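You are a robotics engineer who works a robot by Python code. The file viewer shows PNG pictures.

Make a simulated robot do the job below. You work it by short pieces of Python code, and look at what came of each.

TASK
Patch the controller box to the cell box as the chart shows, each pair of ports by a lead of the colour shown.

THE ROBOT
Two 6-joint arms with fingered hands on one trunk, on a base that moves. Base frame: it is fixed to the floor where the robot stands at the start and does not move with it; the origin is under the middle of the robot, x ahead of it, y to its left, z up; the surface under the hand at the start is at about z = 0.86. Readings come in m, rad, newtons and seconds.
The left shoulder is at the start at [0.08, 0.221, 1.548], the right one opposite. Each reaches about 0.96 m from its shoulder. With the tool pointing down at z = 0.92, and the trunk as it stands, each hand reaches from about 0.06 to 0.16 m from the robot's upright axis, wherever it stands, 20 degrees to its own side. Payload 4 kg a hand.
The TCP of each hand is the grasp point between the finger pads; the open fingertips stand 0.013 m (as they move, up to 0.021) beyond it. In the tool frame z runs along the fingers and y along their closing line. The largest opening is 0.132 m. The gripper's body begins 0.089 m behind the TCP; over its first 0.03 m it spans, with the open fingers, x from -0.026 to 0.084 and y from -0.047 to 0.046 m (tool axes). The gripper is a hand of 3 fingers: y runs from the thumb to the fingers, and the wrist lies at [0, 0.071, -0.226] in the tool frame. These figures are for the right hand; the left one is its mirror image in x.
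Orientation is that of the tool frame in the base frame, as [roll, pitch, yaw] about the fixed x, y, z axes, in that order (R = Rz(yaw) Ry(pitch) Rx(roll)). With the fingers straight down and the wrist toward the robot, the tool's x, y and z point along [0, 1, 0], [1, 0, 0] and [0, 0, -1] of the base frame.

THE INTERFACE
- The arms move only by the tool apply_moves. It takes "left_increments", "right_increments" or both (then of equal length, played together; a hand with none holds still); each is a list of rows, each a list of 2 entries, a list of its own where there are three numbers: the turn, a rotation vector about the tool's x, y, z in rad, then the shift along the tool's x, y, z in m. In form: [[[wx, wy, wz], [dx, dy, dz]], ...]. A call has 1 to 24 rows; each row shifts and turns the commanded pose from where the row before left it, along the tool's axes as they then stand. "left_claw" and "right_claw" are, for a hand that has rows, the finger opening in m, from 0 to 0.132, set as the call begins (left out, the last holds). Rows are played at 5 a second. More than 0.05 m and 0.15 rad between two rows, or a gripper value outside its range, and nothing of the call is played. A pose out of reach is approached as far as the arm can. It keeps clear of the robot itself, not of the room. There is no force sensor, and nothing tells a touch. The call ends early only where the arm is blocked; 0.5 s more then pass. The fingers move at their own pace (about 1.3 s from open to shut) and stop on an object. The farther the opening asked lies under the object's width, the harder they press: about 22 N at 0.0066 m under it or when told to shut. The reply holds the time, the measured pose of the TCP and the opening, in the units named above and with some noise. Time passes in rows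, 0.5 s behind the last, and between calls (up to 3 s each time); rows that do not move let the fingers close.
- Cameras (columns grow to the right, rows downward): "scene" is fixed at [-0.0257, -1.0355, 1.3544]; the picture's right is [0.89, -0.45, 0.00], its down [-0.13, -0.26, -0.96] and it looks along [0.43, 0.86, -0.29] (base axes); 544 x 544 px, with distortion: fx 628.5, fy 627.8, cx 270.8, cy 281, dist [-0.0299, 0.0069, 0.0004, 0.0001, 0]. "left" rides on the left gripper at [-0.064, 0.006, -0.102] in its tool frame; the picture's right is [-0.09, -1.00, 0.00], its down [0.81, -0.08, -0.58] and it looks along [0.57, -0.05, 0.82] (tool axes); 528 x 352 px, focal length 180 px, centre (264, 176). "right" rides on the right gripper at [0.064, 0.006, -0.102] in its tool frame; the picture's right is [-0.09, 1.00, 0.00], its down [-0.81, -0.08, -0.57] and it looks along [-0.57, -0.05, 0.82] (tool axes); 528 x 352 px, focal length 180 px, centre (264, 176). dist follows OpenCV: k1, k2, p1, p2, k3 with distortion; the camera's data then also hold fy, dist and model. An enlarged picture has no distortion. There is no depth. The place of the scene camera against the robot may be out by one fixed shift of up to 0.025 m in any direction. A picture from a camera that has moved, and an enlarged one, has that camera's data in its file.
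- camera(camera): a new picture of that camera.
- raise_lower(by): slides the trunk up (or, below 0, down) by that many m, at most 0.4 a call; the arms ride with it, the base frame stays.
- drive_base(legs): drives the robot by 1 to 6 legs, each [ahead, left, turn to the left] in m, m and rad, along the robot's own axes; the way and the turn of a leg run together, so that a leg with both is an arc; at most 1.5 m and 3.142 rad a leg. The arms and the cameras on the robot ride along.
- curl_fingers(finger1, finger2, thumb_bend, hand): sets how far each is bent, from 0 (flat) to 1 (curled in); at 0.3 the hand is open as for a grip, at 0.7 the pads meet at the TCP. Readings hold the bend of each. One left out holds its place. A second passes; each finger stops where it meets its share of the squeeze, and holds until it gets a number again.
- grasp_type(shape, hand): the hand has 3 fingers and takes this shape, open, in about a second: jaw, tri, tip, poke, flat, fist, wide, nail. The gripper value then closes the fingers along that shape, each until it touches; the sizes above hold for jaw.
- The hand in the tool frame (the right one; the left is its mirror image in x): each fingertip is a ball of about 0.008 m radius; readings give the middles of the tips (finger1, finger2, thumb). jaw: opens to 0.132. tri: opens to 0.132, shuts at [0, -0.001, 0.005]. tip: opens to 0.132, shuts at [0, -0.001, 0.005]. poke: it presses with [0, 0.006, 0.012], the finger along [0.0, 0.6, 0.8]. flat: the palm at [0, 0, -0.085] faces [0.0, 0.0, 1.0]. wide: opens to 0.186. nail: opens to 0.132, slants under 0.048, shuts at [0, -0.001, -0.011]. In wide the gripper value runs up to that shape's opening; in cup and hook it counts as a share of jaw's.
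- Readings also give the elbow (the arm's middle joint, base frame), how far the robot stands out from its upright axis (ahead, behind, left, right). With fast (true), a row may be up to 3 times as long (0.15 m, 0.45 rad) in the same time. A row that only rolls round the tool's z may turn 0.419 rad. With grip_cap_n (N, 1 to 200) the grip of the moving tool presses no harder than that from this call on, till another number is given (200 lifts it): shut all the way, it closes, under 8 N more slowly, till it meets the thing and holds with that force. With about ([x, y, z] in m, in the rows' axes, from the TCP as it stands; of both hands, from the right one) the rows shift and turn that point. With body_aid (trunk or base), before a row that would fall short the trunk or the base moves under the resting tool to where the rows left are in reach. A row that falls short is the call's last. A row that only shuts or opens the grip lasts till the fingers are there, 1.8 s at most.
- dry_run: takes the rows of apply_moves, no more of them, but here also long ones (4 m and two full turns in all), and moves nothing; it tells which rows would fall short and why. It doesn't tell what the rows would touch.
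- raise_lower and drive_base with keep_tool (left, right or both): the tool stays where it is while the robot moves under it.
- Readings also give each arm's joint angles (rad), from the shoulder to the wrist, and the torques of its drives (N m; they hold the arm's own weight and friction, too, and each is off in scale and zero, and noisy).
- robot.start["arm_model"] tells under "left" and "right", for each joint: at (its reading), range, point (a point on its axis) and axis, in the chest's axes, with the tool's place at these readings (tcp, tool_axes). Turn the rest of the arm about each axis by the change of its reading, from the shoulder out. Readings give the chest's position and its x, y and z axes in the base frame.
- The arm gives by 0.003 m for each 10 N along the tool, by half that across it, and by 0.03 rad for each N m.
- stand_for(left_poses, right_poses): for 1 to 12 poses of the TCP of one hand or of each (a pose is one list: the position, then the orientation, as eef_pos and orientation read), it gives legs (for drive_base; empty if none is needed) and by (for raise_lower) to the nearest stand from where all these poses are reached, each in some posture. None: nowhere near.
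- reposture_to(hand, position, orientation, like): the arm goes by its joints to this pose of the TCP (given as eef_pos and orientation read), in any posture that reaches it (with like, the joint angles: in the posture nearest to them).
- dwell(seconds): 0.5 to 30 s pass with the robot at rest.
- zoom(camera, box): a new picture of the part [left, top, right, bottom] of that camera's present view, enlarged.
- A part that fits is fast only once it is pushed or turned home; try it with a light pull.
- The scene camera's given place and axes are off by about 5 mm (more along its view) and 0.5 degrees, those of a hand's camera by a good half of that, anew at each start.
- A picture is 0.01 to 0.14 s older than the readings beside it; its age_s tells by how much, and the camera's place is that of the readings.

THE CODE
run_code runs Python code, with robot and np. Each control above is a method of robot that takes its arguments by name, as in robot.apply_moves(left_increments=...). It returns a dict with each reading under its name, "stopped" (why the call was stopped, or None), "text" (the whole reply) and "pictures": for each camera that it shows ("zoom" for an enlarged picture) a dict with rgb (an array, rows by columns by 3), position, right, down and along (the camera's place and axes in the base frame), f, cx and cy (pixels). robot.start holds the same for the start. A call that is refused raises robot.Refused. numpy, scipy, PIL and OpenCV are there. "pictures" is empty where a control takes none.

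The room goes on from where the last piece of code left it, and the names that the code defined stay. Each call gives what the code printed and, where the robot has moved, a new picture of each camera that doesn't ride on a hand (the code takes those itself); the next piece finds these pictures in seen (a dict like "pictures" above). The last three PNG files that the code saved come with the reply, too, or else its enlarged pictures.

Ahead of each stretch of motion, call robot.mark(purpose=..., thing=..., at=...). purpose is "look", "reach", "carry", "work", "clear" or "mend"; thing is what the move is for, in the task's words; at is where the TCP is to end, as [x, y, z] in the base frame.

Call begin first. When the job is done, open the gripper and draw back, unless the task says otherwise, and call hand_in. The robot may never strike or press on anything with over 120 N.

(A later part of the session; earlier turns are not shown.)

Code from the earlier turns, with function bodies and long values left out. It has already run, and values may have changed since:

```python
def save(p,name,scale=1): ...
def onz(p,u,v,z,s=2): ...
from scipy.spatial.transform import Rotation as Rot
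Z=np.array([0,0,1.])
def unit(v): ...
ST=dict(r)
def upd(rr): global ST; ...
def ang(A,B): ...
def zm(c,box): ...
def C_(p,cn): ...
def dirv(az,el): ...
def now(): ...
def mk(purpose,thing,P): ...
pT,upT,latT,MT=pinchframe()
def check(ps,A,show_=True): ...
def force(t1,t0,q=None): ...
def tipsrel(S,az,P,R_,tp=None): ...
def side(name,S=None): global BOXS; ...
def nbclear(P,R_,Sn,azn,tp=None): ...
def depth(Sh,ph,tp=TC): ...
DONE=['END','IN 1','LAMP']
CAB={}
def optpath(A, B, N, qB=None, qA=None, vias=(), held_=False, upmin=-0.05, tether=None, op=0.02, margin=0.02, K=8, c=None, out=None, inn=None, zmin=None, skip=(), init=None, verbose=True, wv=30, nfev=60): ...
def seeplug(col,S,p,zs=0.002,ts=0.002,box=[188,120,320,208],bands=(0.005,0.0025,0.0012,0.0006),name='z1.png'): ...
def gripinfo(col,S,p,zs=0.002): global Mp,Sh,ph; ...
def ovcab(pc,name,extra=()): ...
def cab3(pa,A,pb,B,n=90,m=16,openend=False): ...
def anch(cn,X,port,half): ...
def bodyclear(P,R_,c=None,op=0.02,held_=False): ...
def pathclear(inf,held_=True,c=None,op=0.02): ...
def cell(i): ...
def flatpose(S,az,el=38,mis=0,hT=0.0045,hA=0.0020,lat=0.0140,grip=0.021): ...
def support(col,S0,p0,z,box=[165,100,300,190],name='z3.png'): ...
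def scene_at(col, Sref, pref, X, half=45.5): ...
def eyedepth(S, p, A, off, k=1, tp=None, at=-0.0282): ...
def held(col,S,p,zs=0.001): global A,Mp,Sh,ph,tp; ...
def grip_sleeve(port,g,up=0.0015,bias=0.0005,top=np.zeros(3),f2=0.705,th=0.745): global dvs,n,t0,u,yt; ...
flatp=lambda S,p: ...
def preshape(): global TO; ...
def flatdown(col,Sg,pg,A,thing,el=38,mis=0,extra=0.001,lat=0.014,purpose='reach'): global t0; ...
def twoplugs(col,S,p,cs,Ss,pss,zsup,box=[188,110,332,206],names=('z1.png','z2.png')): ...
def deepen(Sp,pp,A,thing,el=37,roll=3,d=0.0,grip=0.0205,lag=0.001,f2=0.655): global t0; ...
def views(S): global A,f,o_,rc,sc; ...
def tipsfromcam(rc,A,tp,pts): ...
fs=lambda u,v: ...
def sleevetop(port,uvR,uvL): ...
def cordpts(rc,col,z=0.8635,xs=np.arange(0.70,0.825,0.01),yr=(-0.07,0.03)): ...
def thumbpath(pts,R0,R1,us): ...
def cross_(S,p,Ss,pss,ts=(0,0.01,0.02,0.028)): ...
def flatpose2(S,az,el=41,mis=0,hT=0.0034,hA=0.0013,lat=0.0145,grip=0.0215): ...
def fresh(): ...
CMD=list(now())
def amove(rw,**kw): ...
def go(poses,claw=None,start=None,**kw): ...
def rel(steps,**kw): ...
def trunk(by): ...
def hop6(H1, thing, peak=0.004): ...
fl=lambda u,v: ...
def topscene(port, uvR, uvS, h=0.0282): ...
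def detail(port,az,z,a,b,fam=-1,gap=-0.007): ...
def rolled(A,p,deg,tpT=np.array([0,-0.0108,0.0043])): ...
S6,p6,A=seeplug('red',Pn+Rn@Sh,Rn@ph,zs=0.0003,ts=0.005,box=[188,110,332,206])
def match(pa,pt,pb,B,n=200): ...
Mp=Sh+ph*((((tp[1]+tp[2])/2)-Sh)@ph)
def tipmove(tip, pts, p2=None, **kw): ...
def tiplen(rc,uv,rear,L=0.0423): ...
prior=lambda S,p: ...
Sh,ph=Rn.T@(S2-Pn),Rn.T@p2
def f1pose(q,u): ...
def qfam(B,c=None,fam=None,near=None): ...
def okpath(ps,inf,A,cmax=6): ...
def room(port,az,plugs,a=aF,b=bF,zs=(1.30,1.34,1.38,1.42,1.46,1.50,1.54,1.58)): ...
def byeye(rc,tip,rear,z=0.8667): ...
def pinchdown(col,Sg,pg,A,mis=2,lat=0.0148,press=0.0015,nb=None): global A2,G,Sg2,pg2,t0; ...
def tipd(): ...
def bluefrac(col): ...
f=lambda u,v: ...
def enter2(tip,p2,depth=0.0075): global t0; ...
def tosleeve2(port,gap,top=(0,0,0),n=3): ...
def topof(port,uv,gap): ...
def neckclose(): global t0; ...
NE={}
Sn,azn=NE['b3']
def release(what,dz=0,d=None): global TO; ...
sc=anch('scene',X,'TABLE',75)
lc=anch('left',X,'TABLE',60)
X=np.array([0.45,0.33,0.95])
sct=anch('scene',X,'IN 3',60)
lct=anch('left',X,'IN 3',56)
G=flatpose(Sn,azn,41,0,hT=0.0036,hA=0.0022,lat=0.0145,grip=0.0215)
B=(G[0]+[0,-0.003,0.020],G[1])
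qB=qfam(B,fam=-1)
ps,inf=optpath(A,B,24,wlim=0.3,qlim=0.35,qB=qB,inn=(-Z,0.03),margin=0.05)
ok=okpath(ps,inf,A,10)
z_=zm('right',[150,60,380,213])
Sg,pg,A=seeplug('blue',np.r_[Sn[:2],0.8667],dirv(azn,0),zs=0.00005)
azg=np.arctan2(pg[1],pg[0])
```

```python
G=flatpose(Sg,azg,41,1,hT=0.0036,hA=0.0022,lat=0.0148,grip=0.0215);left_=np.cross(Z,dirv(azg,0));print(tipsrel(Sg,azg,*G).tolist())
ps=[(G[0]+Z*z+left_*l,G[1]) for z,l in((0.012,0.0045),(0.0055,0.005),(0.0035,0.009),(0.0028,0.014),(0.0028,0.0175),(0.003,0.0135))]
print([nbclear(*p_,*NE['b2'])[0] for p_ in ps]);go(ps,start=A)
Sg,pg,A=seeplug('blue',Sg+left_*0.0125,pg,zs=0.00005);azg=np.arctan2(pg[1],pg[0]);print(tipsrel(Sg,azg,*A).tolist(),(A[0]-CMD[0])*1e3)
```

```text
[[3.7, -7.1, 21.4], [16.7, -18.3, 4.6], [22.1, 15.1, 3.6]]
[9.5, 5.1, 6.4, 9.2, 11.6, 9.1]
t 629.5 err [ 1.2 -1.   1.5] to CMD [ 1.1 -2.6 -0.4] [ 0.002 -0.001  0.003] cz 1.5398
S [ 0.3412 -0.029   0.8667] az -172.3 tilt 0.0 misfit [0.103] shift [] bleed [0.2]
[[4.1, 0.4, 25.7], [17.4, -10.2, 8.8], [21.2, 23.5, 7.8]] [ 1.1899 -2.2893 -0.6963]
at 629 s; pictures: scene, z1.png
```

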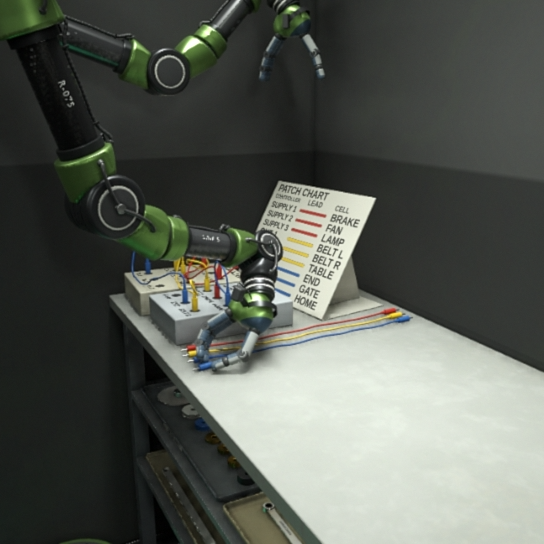

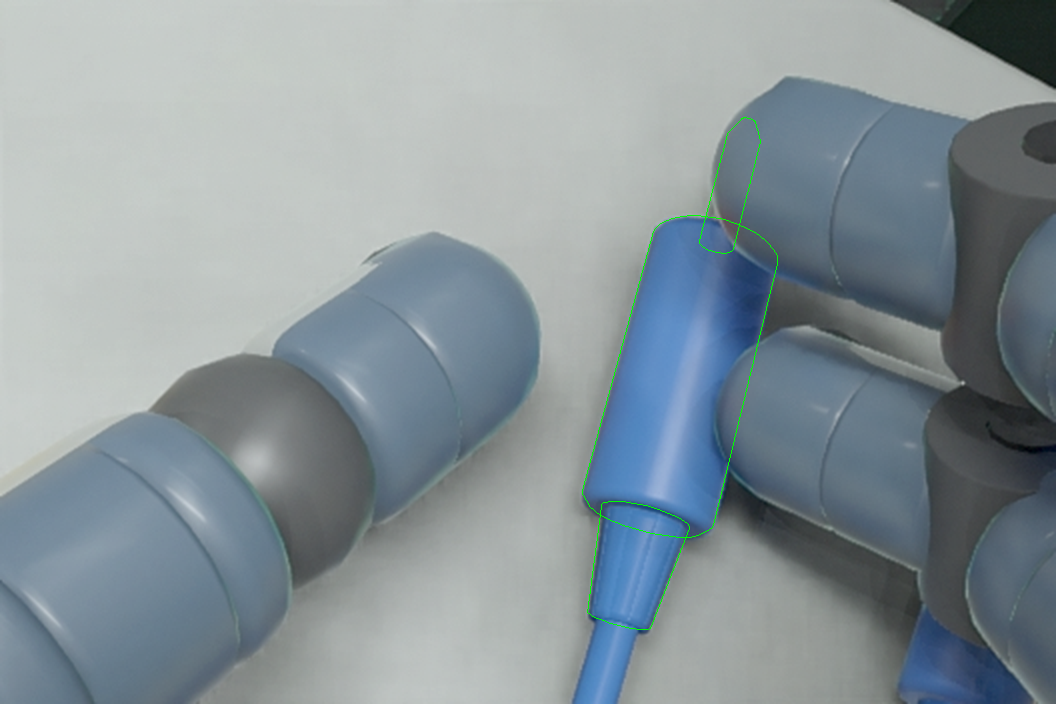

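```python
left_=np.cross(Z,dirv(azg,0));G=flatpose(Sg+left_*0.007,azg,41,0,hT=0.0036,hA=0.0022,lat=0.0148,grip=0.0215);print(nbclear(*G,*NE['b2']),(G[0]-A[0])*1e3);t0=ST['right_joint torques']
go([(G[0]+Z*0.0015+left_*0.0007,G[1]),(G[0]-Z*0.001,G[1]),(G[0]-Z*0.0021,G[1])],start=A);print(force(ST['right_joint torques'],t0),ST['right_fingertips'])
Sg2,pg2,A2=seeplug('blue',Sg+left_*0.002,pg,zs=0.00005);tr=tipsrel(Sg2,np.arctan2(pg2[1],pg2[0]),*A2,tp=ST['right_fingertips']);print(tr.tolist(),(A2[0]-G[0])*1e3);zA=side('z2.png',Sg2+[0.02,0.0,0.006])
```

```text
[6.5, 42.3] [ 0.1153  1.3789 -4.153 ]
t 631.0 err [-0.5 -1.3  1.1] to CMD [ 0.7 -3.6  0.4] [-0.005  0.     0.001] cz 1.5409
[ 0.6563  2.1797 -9.5387] [[0.0116, 0.021, 0.0047], [-0.0121, 0.0218, 0.0053], [0.0001, -0.0086, 0.0039]]
S [ 0.3417 -0.031   0.8667] az -170.2 tilt 0.0 misfit [0.1] shift [] bleed [0.]
[[4.6, -2.3, 20.1], [17.7, -13.3, 3.6], [20.8, 19.4, 3.5]] [ 0.3924 -0.2841 -1.1874]
at 631 s; pictures: scene, z1.png, z2.png
```

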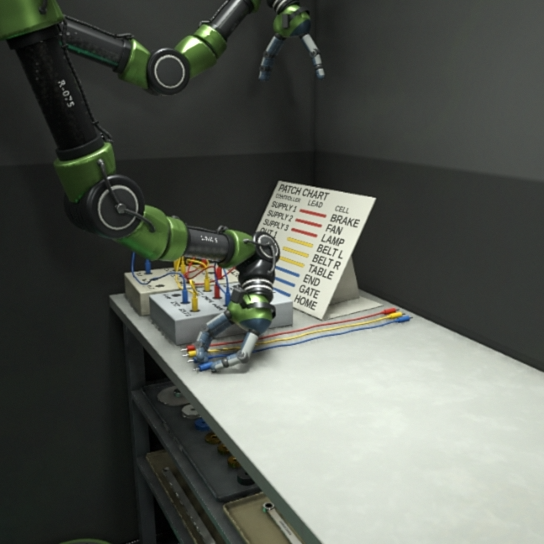

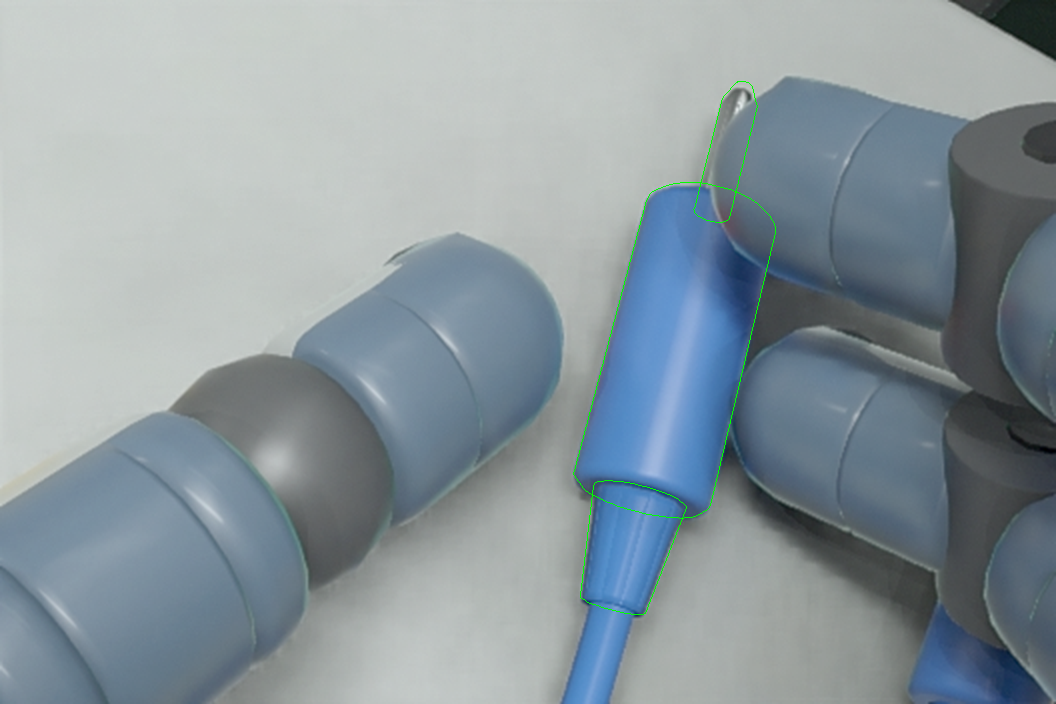

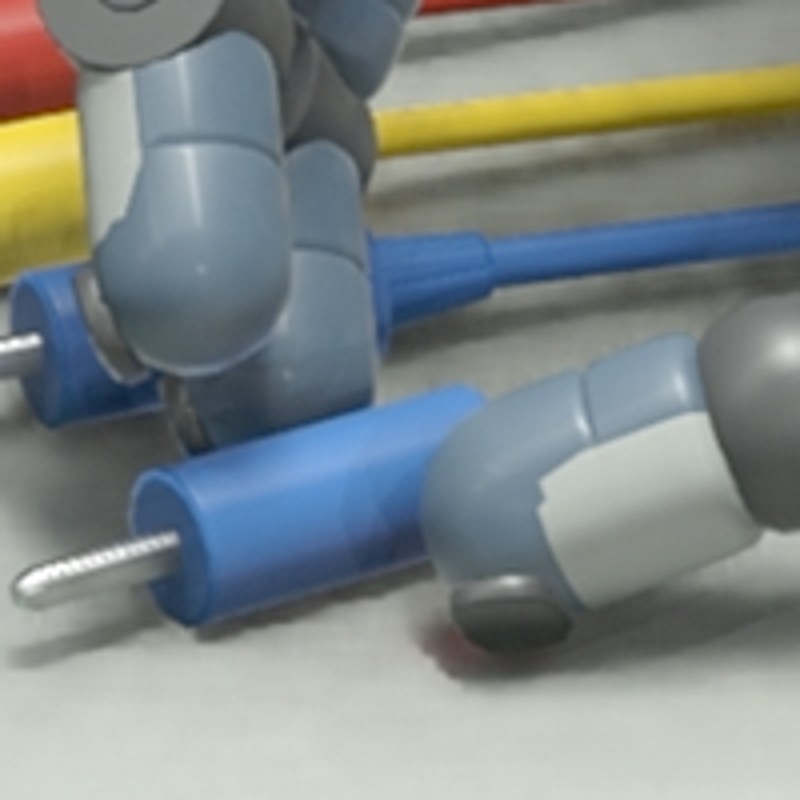

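```python
r=upd(robot.curl_fingers(finger2=0.73,hand='right'));print(r['right_bend'],r['right_fingertips'])
```

```text
[0.62, 0.7, 0.7] [[0.0116, 0.021, 0.0047], [-0.0126, 0.0091, 0.0041], [0.0001, -0.0106, 0.0047]]
at 633 s; pictures: scene
```

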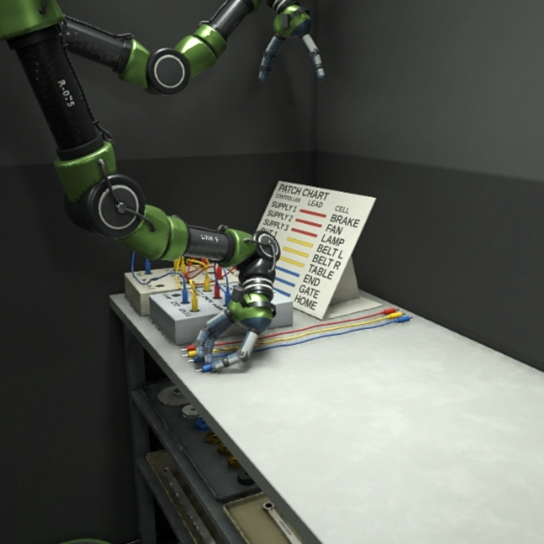

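```python
Sg3,pg3,A3=gripinfo('blue',Sg2+left_*0.007,pg2,zs=0.00005);tp=np.array(ST['right_fingertips']);print(tipsrel(Sg3,np.arctan2(pg3[1],pg3[0]),*A3,tp=tp).tolist(),force(ST['right_joint torques'],t0),(A3[0]-CMD[0])*1e3);zA=side('z2.png',Sg3+[0.02,0.0,0.006])
```

```text
S [ 0.3449 -0.0372  0.8667] az -172.6 tilt 0.2 misfit [0.112] shift [] bleed [-0.3]
tips [[0.0116, 0.021, 0.0047], [-0.0126, 0.0091, 0.0041], [0.0001, -0.0106, 0.0047]] d,grip,angle [ 3.2 21.3 41.1] axial A-T 0.9 tip distance 23.4
[[3.7, -10.9, 22.0], [21.8, -11.4, 2.0], [20.9, 11.9, 4.3]] [  1.1407   0.7201 -14.6147] [ 3.0362 -0.4954  2.1592]
at 633 s; pictures: z1.png, z2.png
```

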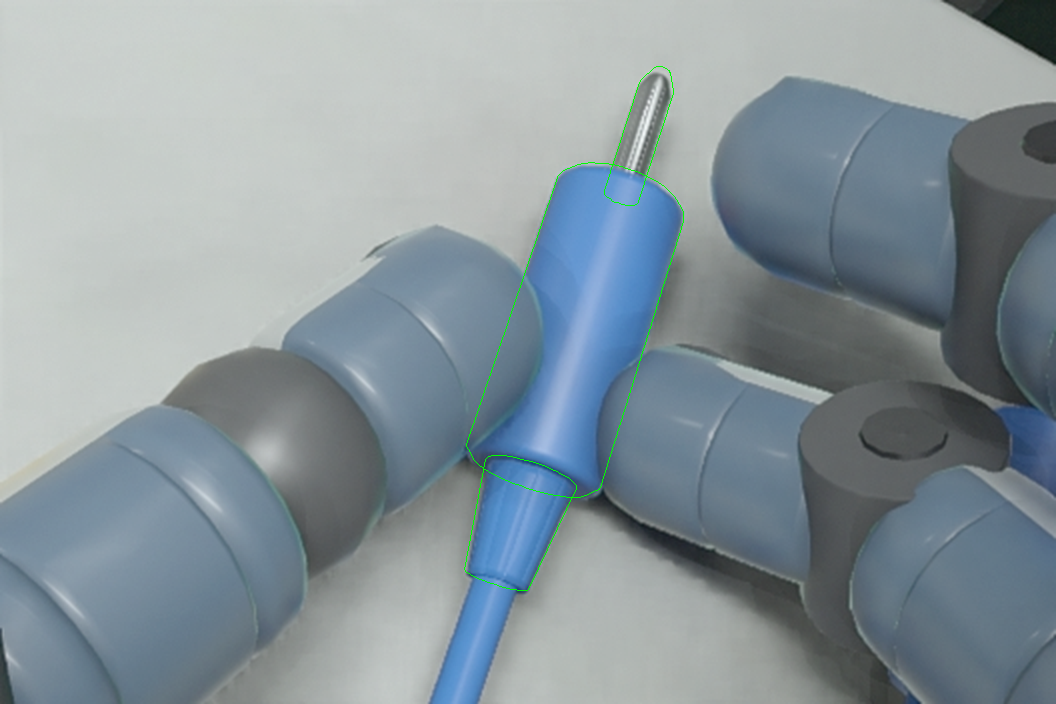

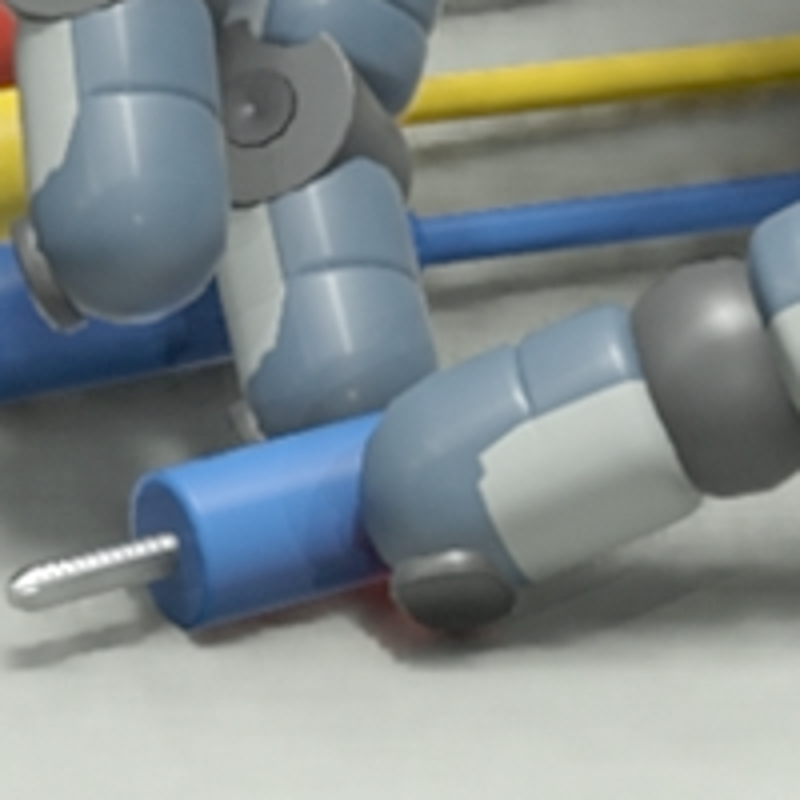

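```python
def toedge(y1,azd=-108,o=np.array([0.0007,-0.0023,-0.0012]),x1=0.3052,n=9,mid=None):
    R0=CMD[1];p_=R0@ph;dA=(np.radians(azd)-np.arctan2(p_[1],p_[0])+np.pi)%(2*np.pi)-np.pi;M0=CMD[0]+R0@Mp;M1=np.array([x1,y1,0.8667])-o
    zT=(0.8703-o[2])-(R0@(np.array(ST['right_fingertips'][2])-Mp))[2];M1[2]=zT;ps=[];us=(1-np.cos(np.pi*np.arange(1,n+1)/(n+0.3)))/2;us=0.5*us/us[-1]+0.5*np.arange(1,n+1)/n
    for i,u in enumerate(us):
        R_=Rot.from_rotvec(Z*dA*u).as_matrix()@R0;M=M0+(M1-M0)*np.array([u**1.5,u,0]);M[2]=zT+(0.0010 if i<n-1 else 0.0003)
        if i==0: M[2]=0.3*M0[2]+0.7*M[2]
        ps.append((M-R_@Mp,R_))
    ps.append((ps[-1][0]-Z*0.001,ps[-1][1]));E=ps[-1];Er=rolled(E,dirv(np.radians(azd),0),12)
    print('lift %.1f'%((zT-M0[2])*1e3),bodyclear(*E),bodyclear(*Er),max(ang(a[1],b[1]) for a,b in zip([CMD]+ps,ps)));return ps
own=CAB.pop('b3')
for y1 in(-0.07,-0.085,-0.10): ps=toedge(y1)
```

```text
lift 2.7 ([-0.62, -0.3, 0.0, 1.61, -0.82, -1.31, -2.76], 0.24, {'table': 0}) ([-0.75, -0.32, 0.0, 1.55, -1.02, -1.34, -2.5], 0.5, {'table': 1}) 0.1577808378162954
lift 2.7 ([-0.57, -0.32, 0.0, 1.62, -0.83, -1.27, -2.79], 0.21, {'table': 0}) ([-0.7, -0.35, 0.0, 1.57, -1.03, -1.29, -2.52], 0.48, {'table': 1}) 0.1577808378162954
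lift 2.7 ([-0.52, -0.34, 0.0, 1.64, -0.83, -1.23, -2.83], 0.18, {'table': 0}) ([-0.64, -0.37, 0.0, 1.59, -1.05, -1.24, -2.54], 0.46, {'table': 1}) 0.1577808378162954
at 633 s; pictures: none, as the robot has not moved
```

```python
ps=toedge(-0.072,n=10)
if check(ps,tuple(CMD)):
    mk('carry','second blue lead, second plug (to the table edge for a deeper grip)',ps[-1][0]);go(ps);print(ST['right_fingertips'])
```

```text
lift 2.7 ([-0.62, -0.3, 0.0, 1.61, -0.82, -1.31, -2.77], 0.24, {'table': 0}) ([-0.74, -0.33, 0.0, 1.56, -1.02, -1.33, -2.51], 0.5, {'table': 1}) 0.1419353423788052
right 11 rows; far: [] min margin 0.23 max step 0.08 end q [-0.62 -0.3   0.    1.61 -0.82 -1.31 -2.77]
right clear {'table': (0.001, 10, 2), 'back': (0.359, 0, 10), 'left': (0.358, 5, 10), 'cell': (0.051, 9, 6), 'ctrl': (0.179, 6, 10), 'chart': (0.197, 0, 10)}
every row is in reach
t 635.5 err [ 1.7 -0.8  2.2] to CMD [ 1.7 -0.8  2.2] [-0.004 -0.003  0.001] cz 1.5409
[[0.0116, 0.021, 0.0047], [-0.0122, 0.0066, 0.0027], [-0.0002, -0.0132, 0.0064]]
at 635 s; pictures: scene
```

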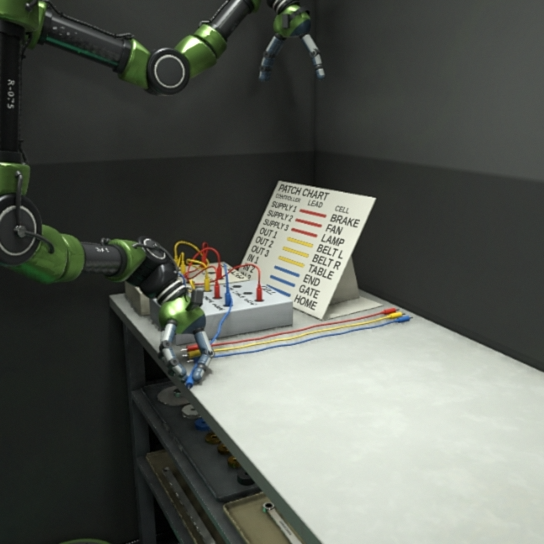

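```python
def atedge(col):
    global S6,p6,A,tp
    Pn,Rn=now();S6,p6,A=seeplug(col,Pn+Rn@Sh,Rn@ph,zs=0.0003,ts=0.005,box=[188,110,332,206]);tp=np.array(ST['right_fingertips']);print(np.round(A[0]+tp@A[1].T,4).tolist(),'pinch',S6-p6*0.021,force(ST['right_joint torques'],t0),(A[0]-CMD[0])*1e3);side('z2.png',S6+[0.0,0.012,0.004])
    z_=zm('right',[188,110,332,206]);rc=C_(z_,'right');g_=rc['rgb'].astype(float).mean(2)[10];i=np.argmax(g_[:-4]-g_[4:])+2;print('edge x',onz(rc,2*i,20,0.8606)[0])
atedge('blue')
```

```text
S [ 0.2995 -0.0889  0.8666] az -113.8 tilt 1.2 misfit [0.142] shift [] bleed [-0.2]
[[0.2899, -0.0827, 0.8894], [0.2977, -0.0646, 0.8697], [0.319, -0.0744, 0.8695]] pinch [ 0.3079 -0.0697  0.8662] [  0.8247  -7.1814 -15.1128] [1.1746 0.3624 0.7763]
edge x 0.3004607119837091
at 635 s; pictures: z1.png, z2.png
```

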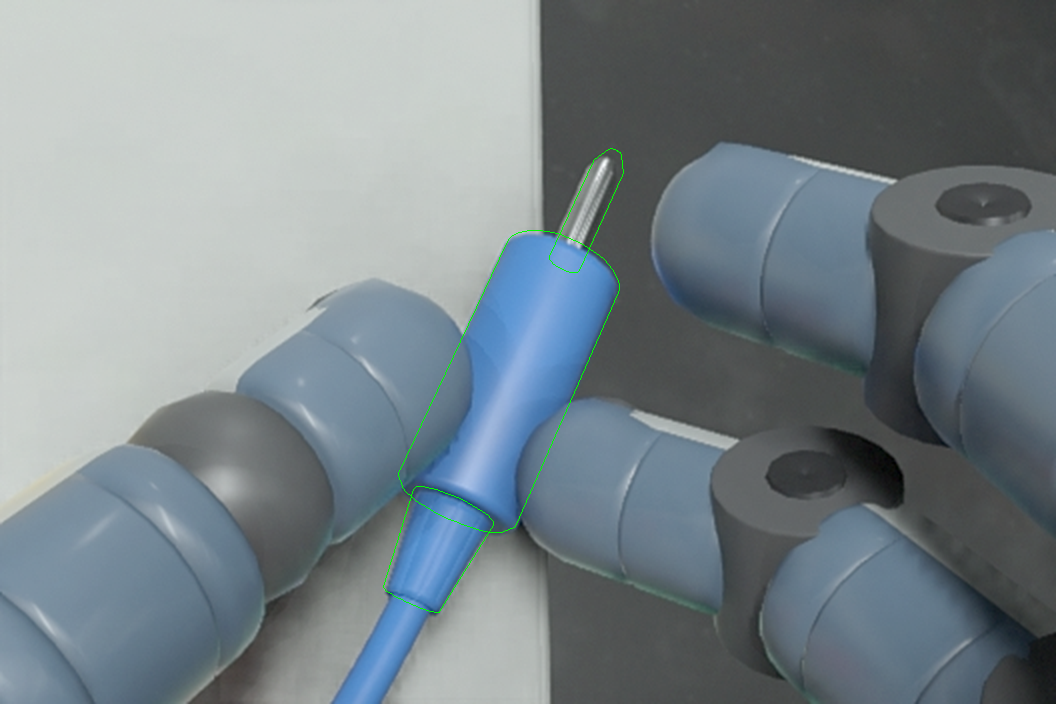

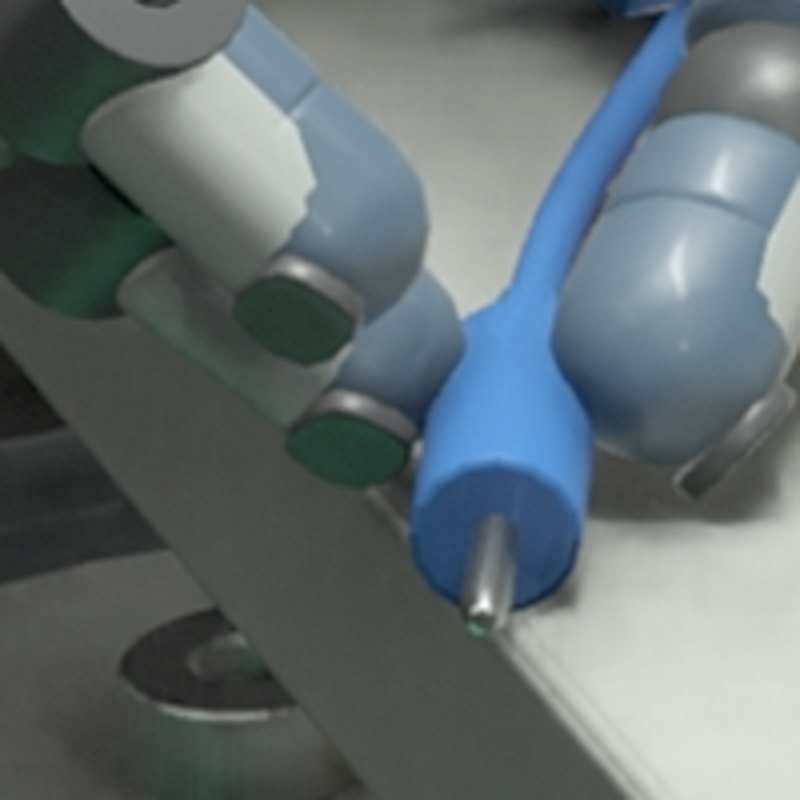

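```python
rel([[-0.0003,0,0.0022],[0,0,0.001],[0,0,0],[0,0,-0.001]])
```

```text
t 636.5 None moved [ 0.0739 -1.1683  0.185 ] asked [-0.3  0.   2.2] to CMD [ 1.5 -0.8 -1.2] [[0.0116, 0.021, 0.0047], [-0.0119, 0.0044, 0.0024], [-0.0003, -0.0135, 0.0032]] [0.62, 0.72, 0.66]
at 637 s; pictures: scene, 2688_zoom.png, 2690_zoom.png, 2691_zoom.png
```

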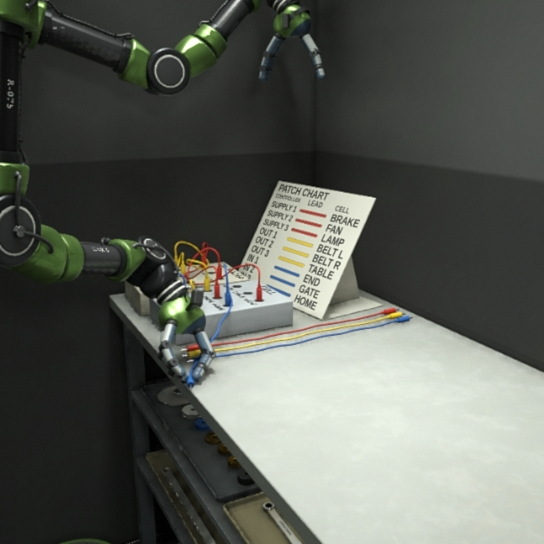

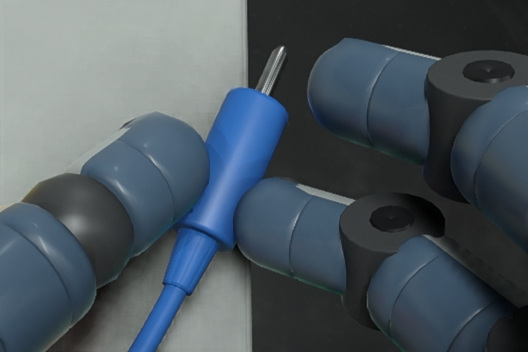

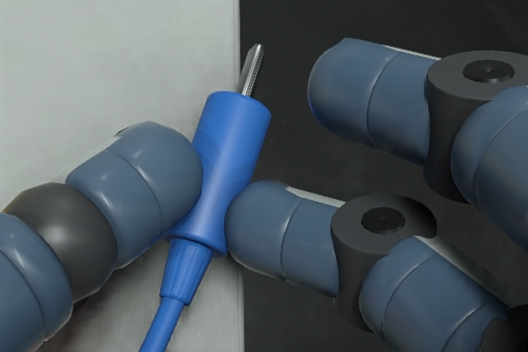

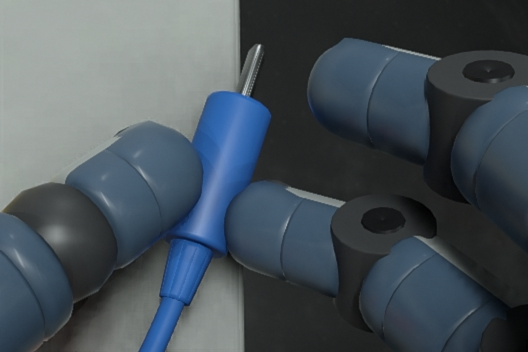

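```python
atedge('blue')
```

```text
S [ 0.3031 -0.0892  0.8669] az -108.6 tilt 1.3 misfit [0.131] shift [] bleed [-0.2]
[[0.29, -0.0839, 0.8896], [0.3, -0.0655, 0.8697], [0.3199, -0.0731, 0.8716]] pinch [ 0.3098 -0.0693  0.8664] [ 1.5063 -7.5777 -7.9545] [ 1.5485 -0.8059 -1.2387]
edge x 0.30198614695696174
at 637 s; pictures: z1.png, z2.png
```

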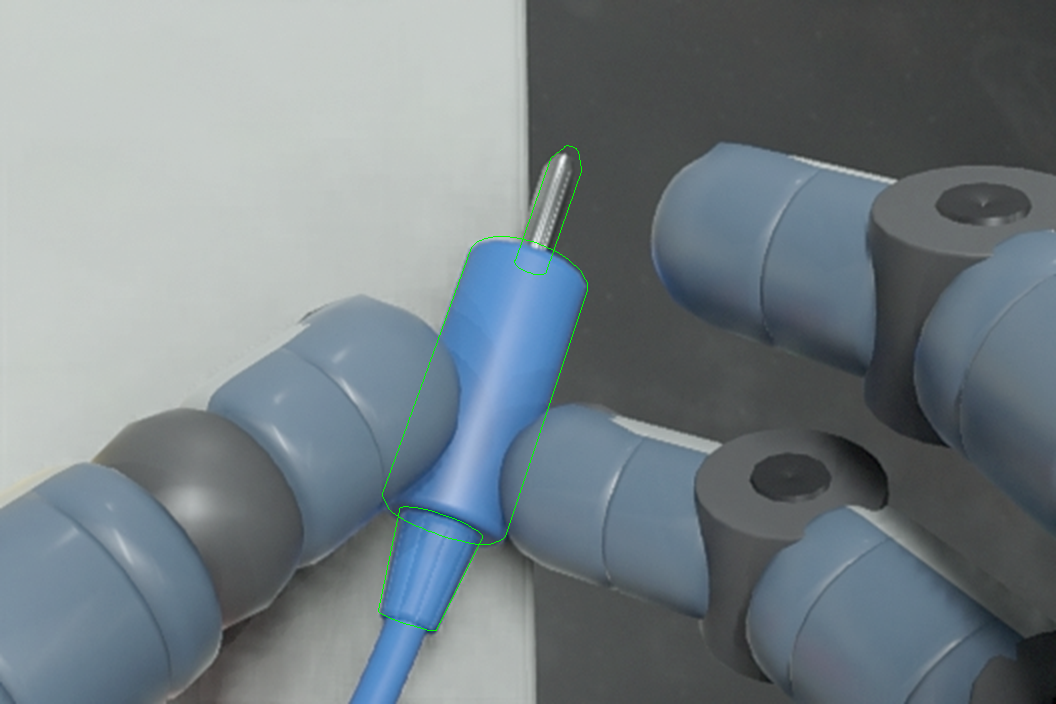

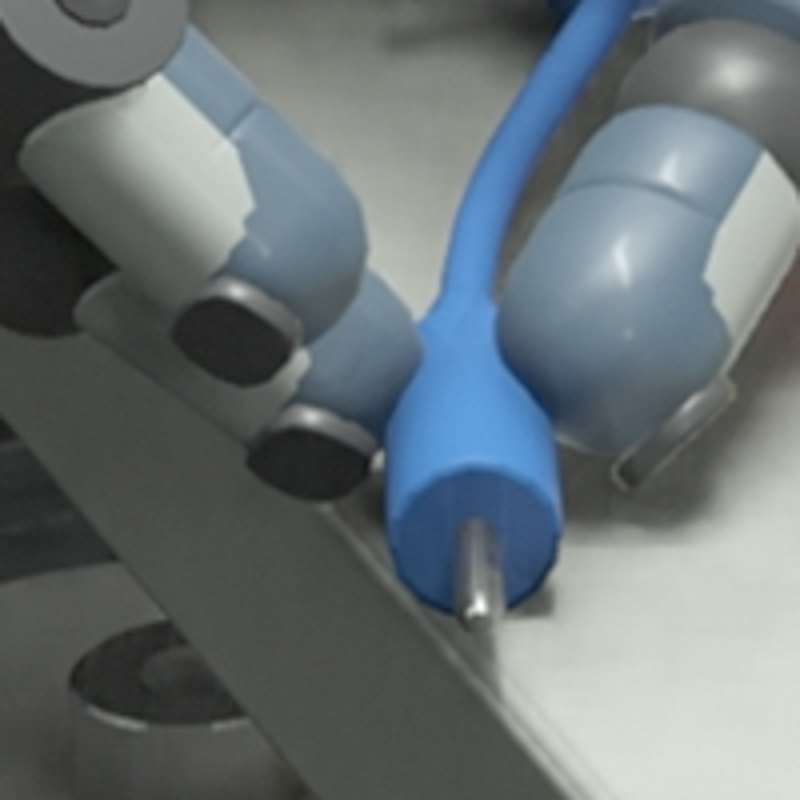

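```python
def edgeroll(what,dx=-0.001,dz=-0.0012,deg=12):
    pr=unit(p6*[1,1,0]);tpT=np.array([0,-0.0107,0.0043]);ps=[rolled(tuple(CMD),pr,d*deg,tpT) for d in (0.25,0.58,0.87,1)]
    ps=[(P+np.array([dx,0,dz])*min(1,(i+1)/2),R_) for i,(P,R_) in enumerate(ps)];mk('reach',what+' (deeper grip)',ps[-1][0])
    r=upd(robot.curl_fingers(finger2=0.68,hand='right'));print(r['right_fingertips'],r['right_bend']);go(ps);print(ST['right_fingertips'])
edgeroll('second blue lead, second plug')
```

```text
[[0.0116, 0.021, 0.0047], [-0.0122, 0.0076, 0.0043], [0.0001, -0.0132, 0.0046]] [0.62, 0.7, 0.68]
t 639.5 err [-0.1 -1.2  0.5] to CMD [-0.1 -1.2  0.5] [-0.002 -0.002 -0.001] cz 1.5401
[[0.0116, 0.021, 0.0047], [-0.0111, 0.0112, 0.005], [0.0001, -0.0134, 0.0061]]
at 639 s; pictures: scene
```

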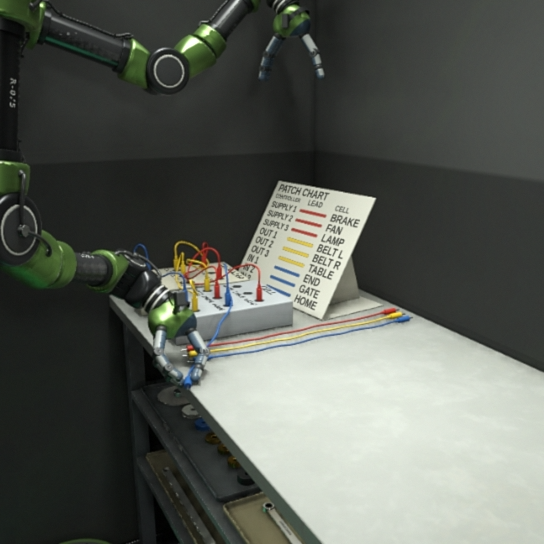

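```python
S7,p7,A=seeplug('blue',S6-[0.001,0,0.0003],unit(p6*[1,1,0]),zs=0.0003,ts=0.005,box=[188,110,332,206]);tp=np.array(ST['right_fingertips']);print(np.round(A[0]+tp@A[1].T,4).tolist(),S7-p7*0.021);zA=side('z2.png',S7+[0.0,0.012,0.004])
print(tipsrel(S7,np.arctan2(p7[1],p7[0]),*A,tp=tp).tolist())
```

```text
S [ 0.2982 -0.0906  0.8664] az -111.3 tilt 0.6 misfit [0.119] shift [] bleed [0.2]
[[0.286, -0.0837, 0.8836], [0.2931, -0.0694, 0.8647], [0.3188, -0.0764, 0.8697]] [ 0.3058 -0.071   0.8662]
[[2.0, -13.8, 17.3], [17.9, -12.4, -1.7], [20.7, 14.0, 3.3]]
at 640 s; pictures: z1.png, z2.png
```

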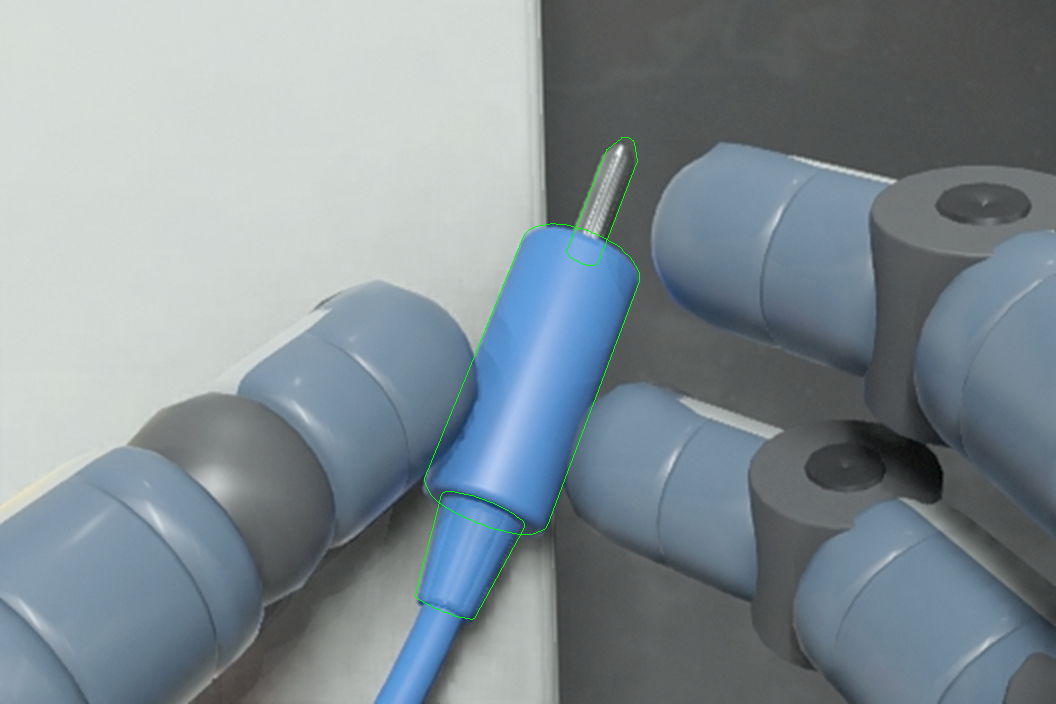

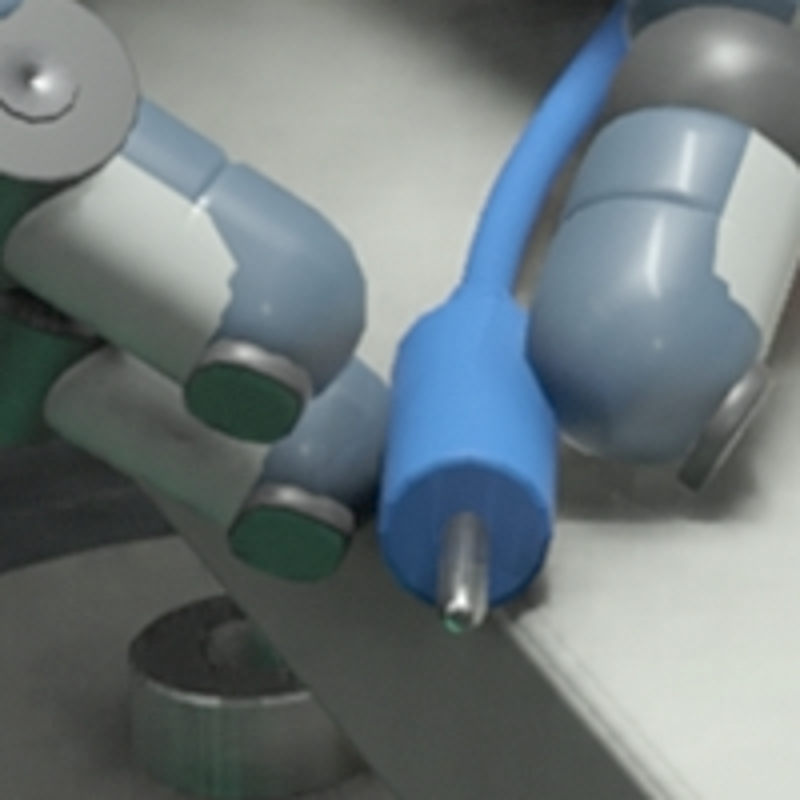

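```python
import inspect, linecache
ks=[k for k in linecache.cache if k.startswith('code')]
r=upd(robot.curl_fingers(finger2=0.73,hand='right'));print(r['right_bend'],r['right_fingertips'],r['time'])
```

```text
[0.62, 0.68, 0.7] [[0.0116, 0.021, 0.0047], [-0.012, 0.0119, 0.0041], [0.0002, -0.01, 0.0058]] 640.5
at 641 s; pictures: scene
```

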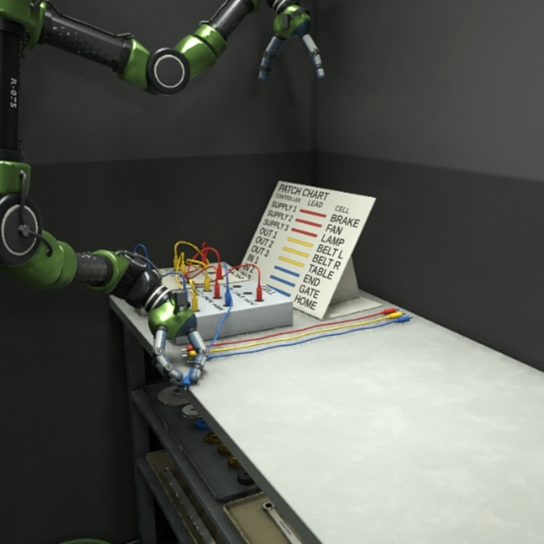

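```python
tp=np.array(ST['right_fingertips'])
S8,p8,A=seeplug('blue',S7,unit(p7*[1,1,0]),zs=0.0003,ts=0.004,box=[188,110,332,206]);Pn,Rn=A;Sh,ph=Rn.T@(S8-Pn),Rn.T@p8;Mp=Sh+ph*((((tp[1]+tp[2])/2)-Sh)@ph)
print(S8,p8,'d,grip,angle',np.round(depth(Sh,ph,tp),1),tipd());zA=side('z2.png',S8+[0.0,0.012,0.004])
X=np.array([0.42,0.12,0.93]);sc=anch('scene',X,'TABLE',100);save(sc,'z3.png',2)
print(np.round(own,3).tolist())
```

```text
S [ 0.2952 -0.0889  0.8667] az -116.0 tilt 0.5 misfit [0.1] shift [] bleed [0.2]
[ 0.2952 -0.0889  0.8667] [-0.4386 -0.8986  0.0086] d,grip,angle [ 0.9 19.4 44.2] 25.126480055909145
scene ring 1.0
[[0.47, 0.133, 0.96], [0.47, 0.139, 0.983], [0.468, 0.156, 1.0], [0.463, 0.177, 0.995], [0.467, 0.19, 0.977], [0.47, 0.183, 0.954], [0.476, 0.166, 0.939], [0.482, 0.145, 0.929], [0.485, 0.122, 0.923], [0.485, 0.098, 0.918], [0.486, 0.076, 0.911], [0.485, 0.053, 0.902], [0.481, 0.032, 0.892], [0.468, 0.016, 0.88], [0.451, 0.001, 0.872], [0.431, -0.011, 0.867], [0.408, -0.017, 0.865], [0.384, -0.02, 0.865]]
at 641 s; pictures: z1.png, z2.png, z3.png
```

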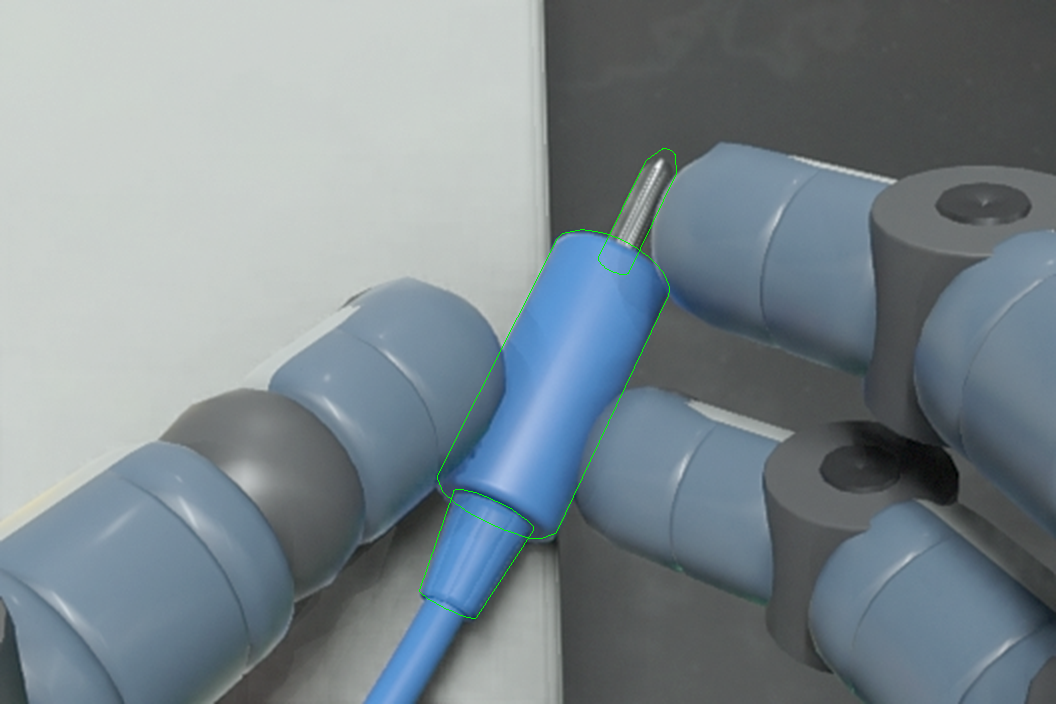

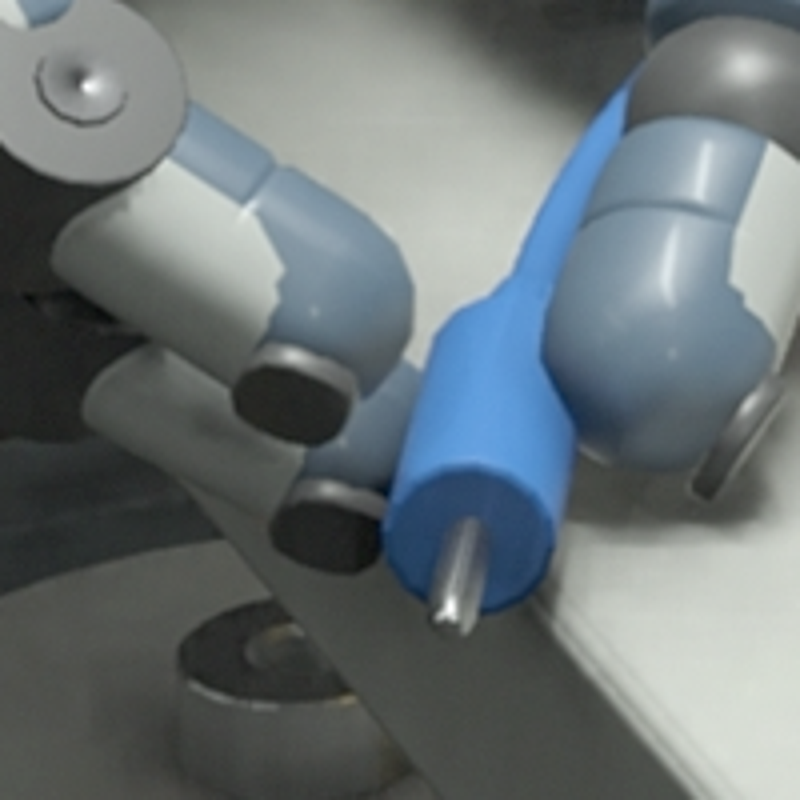

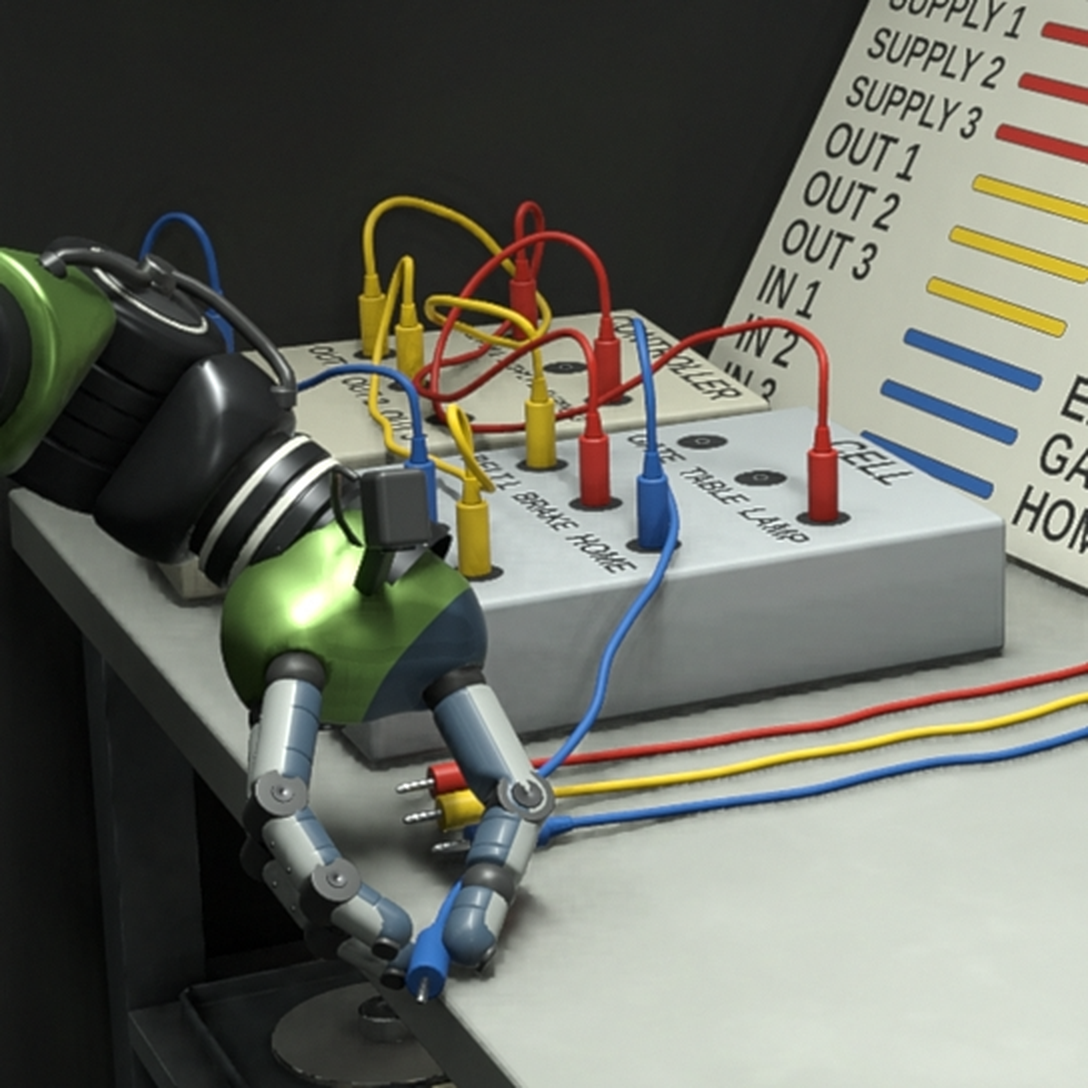

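```python
idx=[i for i,k in enumerate(ks) if "inspose('SUPPLY 1'" in cell(i) and 'optpath' in cell(i)]
print(idx)
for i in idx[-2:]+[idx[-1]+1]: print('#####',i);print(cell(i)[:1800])
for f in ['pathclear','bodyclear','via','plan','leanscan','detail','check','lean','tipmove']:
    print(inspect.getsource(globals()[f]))
```

```text
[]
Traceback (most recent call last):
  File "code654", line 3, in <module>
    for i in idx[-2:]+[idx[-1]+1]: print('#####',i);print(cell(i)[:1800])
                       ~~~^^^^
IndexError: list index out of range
at 641 s; pictures: none, as the robot has not moved
```

```python
print(DONE)
for az in(-180,-165,-150,-135,-120,-105):
    print(az,room('IN 3',az,list(DONE),a=Sh,b=ph,zs=(1.42,1.46,1.5,1.54,1.58)))
    detail('IN 3',az,1.54,Sh,ph)
print(ST['right_joint angles'],ST['chest position'])
ovcab(sct,'z1.png');ovcab(lct,'z2.png')
```

```text
['END', 'IN 1', 'LAMP', 'SUPPLY 3', 'BELT L', 'OUT 1', 'BELT R', 'OUT 2', 'BRAKE', 'SUPPLY 1', 'HOME']
-180 (np.float64(0.38823698110934823), 1.58, 0.14, -0.3, 'OUT 2', 72, 289, 25)
-180 0.04 [-1.31, 0.42, 0.0, 0.84, -1.14, -1.96, -0.54] {'blue1': [(0, 0)]}
-165 (0.5, 1.58, 0.28, -0.6, 'OUT 2', 76, 286, 74)
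-165 0.23 [-1.32, 0.23, 0.0, 1.12, -1.26, -1.77, -0.72] {'blue1': [(-1, 0)]}
-150 (0.5, 1.42, 0.4, -1.2, 'OUT 2', 80, 282, 127)
-150 0.49 [-1.3, 0.08, 0.0, 1.32, -1.33, -1.52, -0.84] {'blue1': [(0, 0)]}
-135 (0.5, 1.42, 0.63, -1.3, 'BELT L', 79, 278, 154)
-135 0.63 [-1.24, -0.06, 0.0, 1.47, -1.36, -1.21, -0.93] {'blue1': [(2, 0)]}
-120 (0.5, 1.42, 0.59, -1.4, 'END', 49, 275, 159)
-120 0.74 [-1.13, -0.15, 0.0, 1.57, -1.38, -0.85, -1.02] {}
-105 (0.5, 1.42, 0.55, -1.8, 'END', 22, 273, 163)
-105 0.9 [-0.96, -0.2, 0.0, 1.61, -1.33, -0.43, -1.16] {'blue1': [(1, 1), (-2, 3), (0, 8), (-1, 11)]}
[-0.752, -0.333, 0.0, 1.571, -1.019, -1.344, -2.508] [0.0024, 0.1704, 1.5392]
at 641 s; pictures: z1.png, z2.png
```

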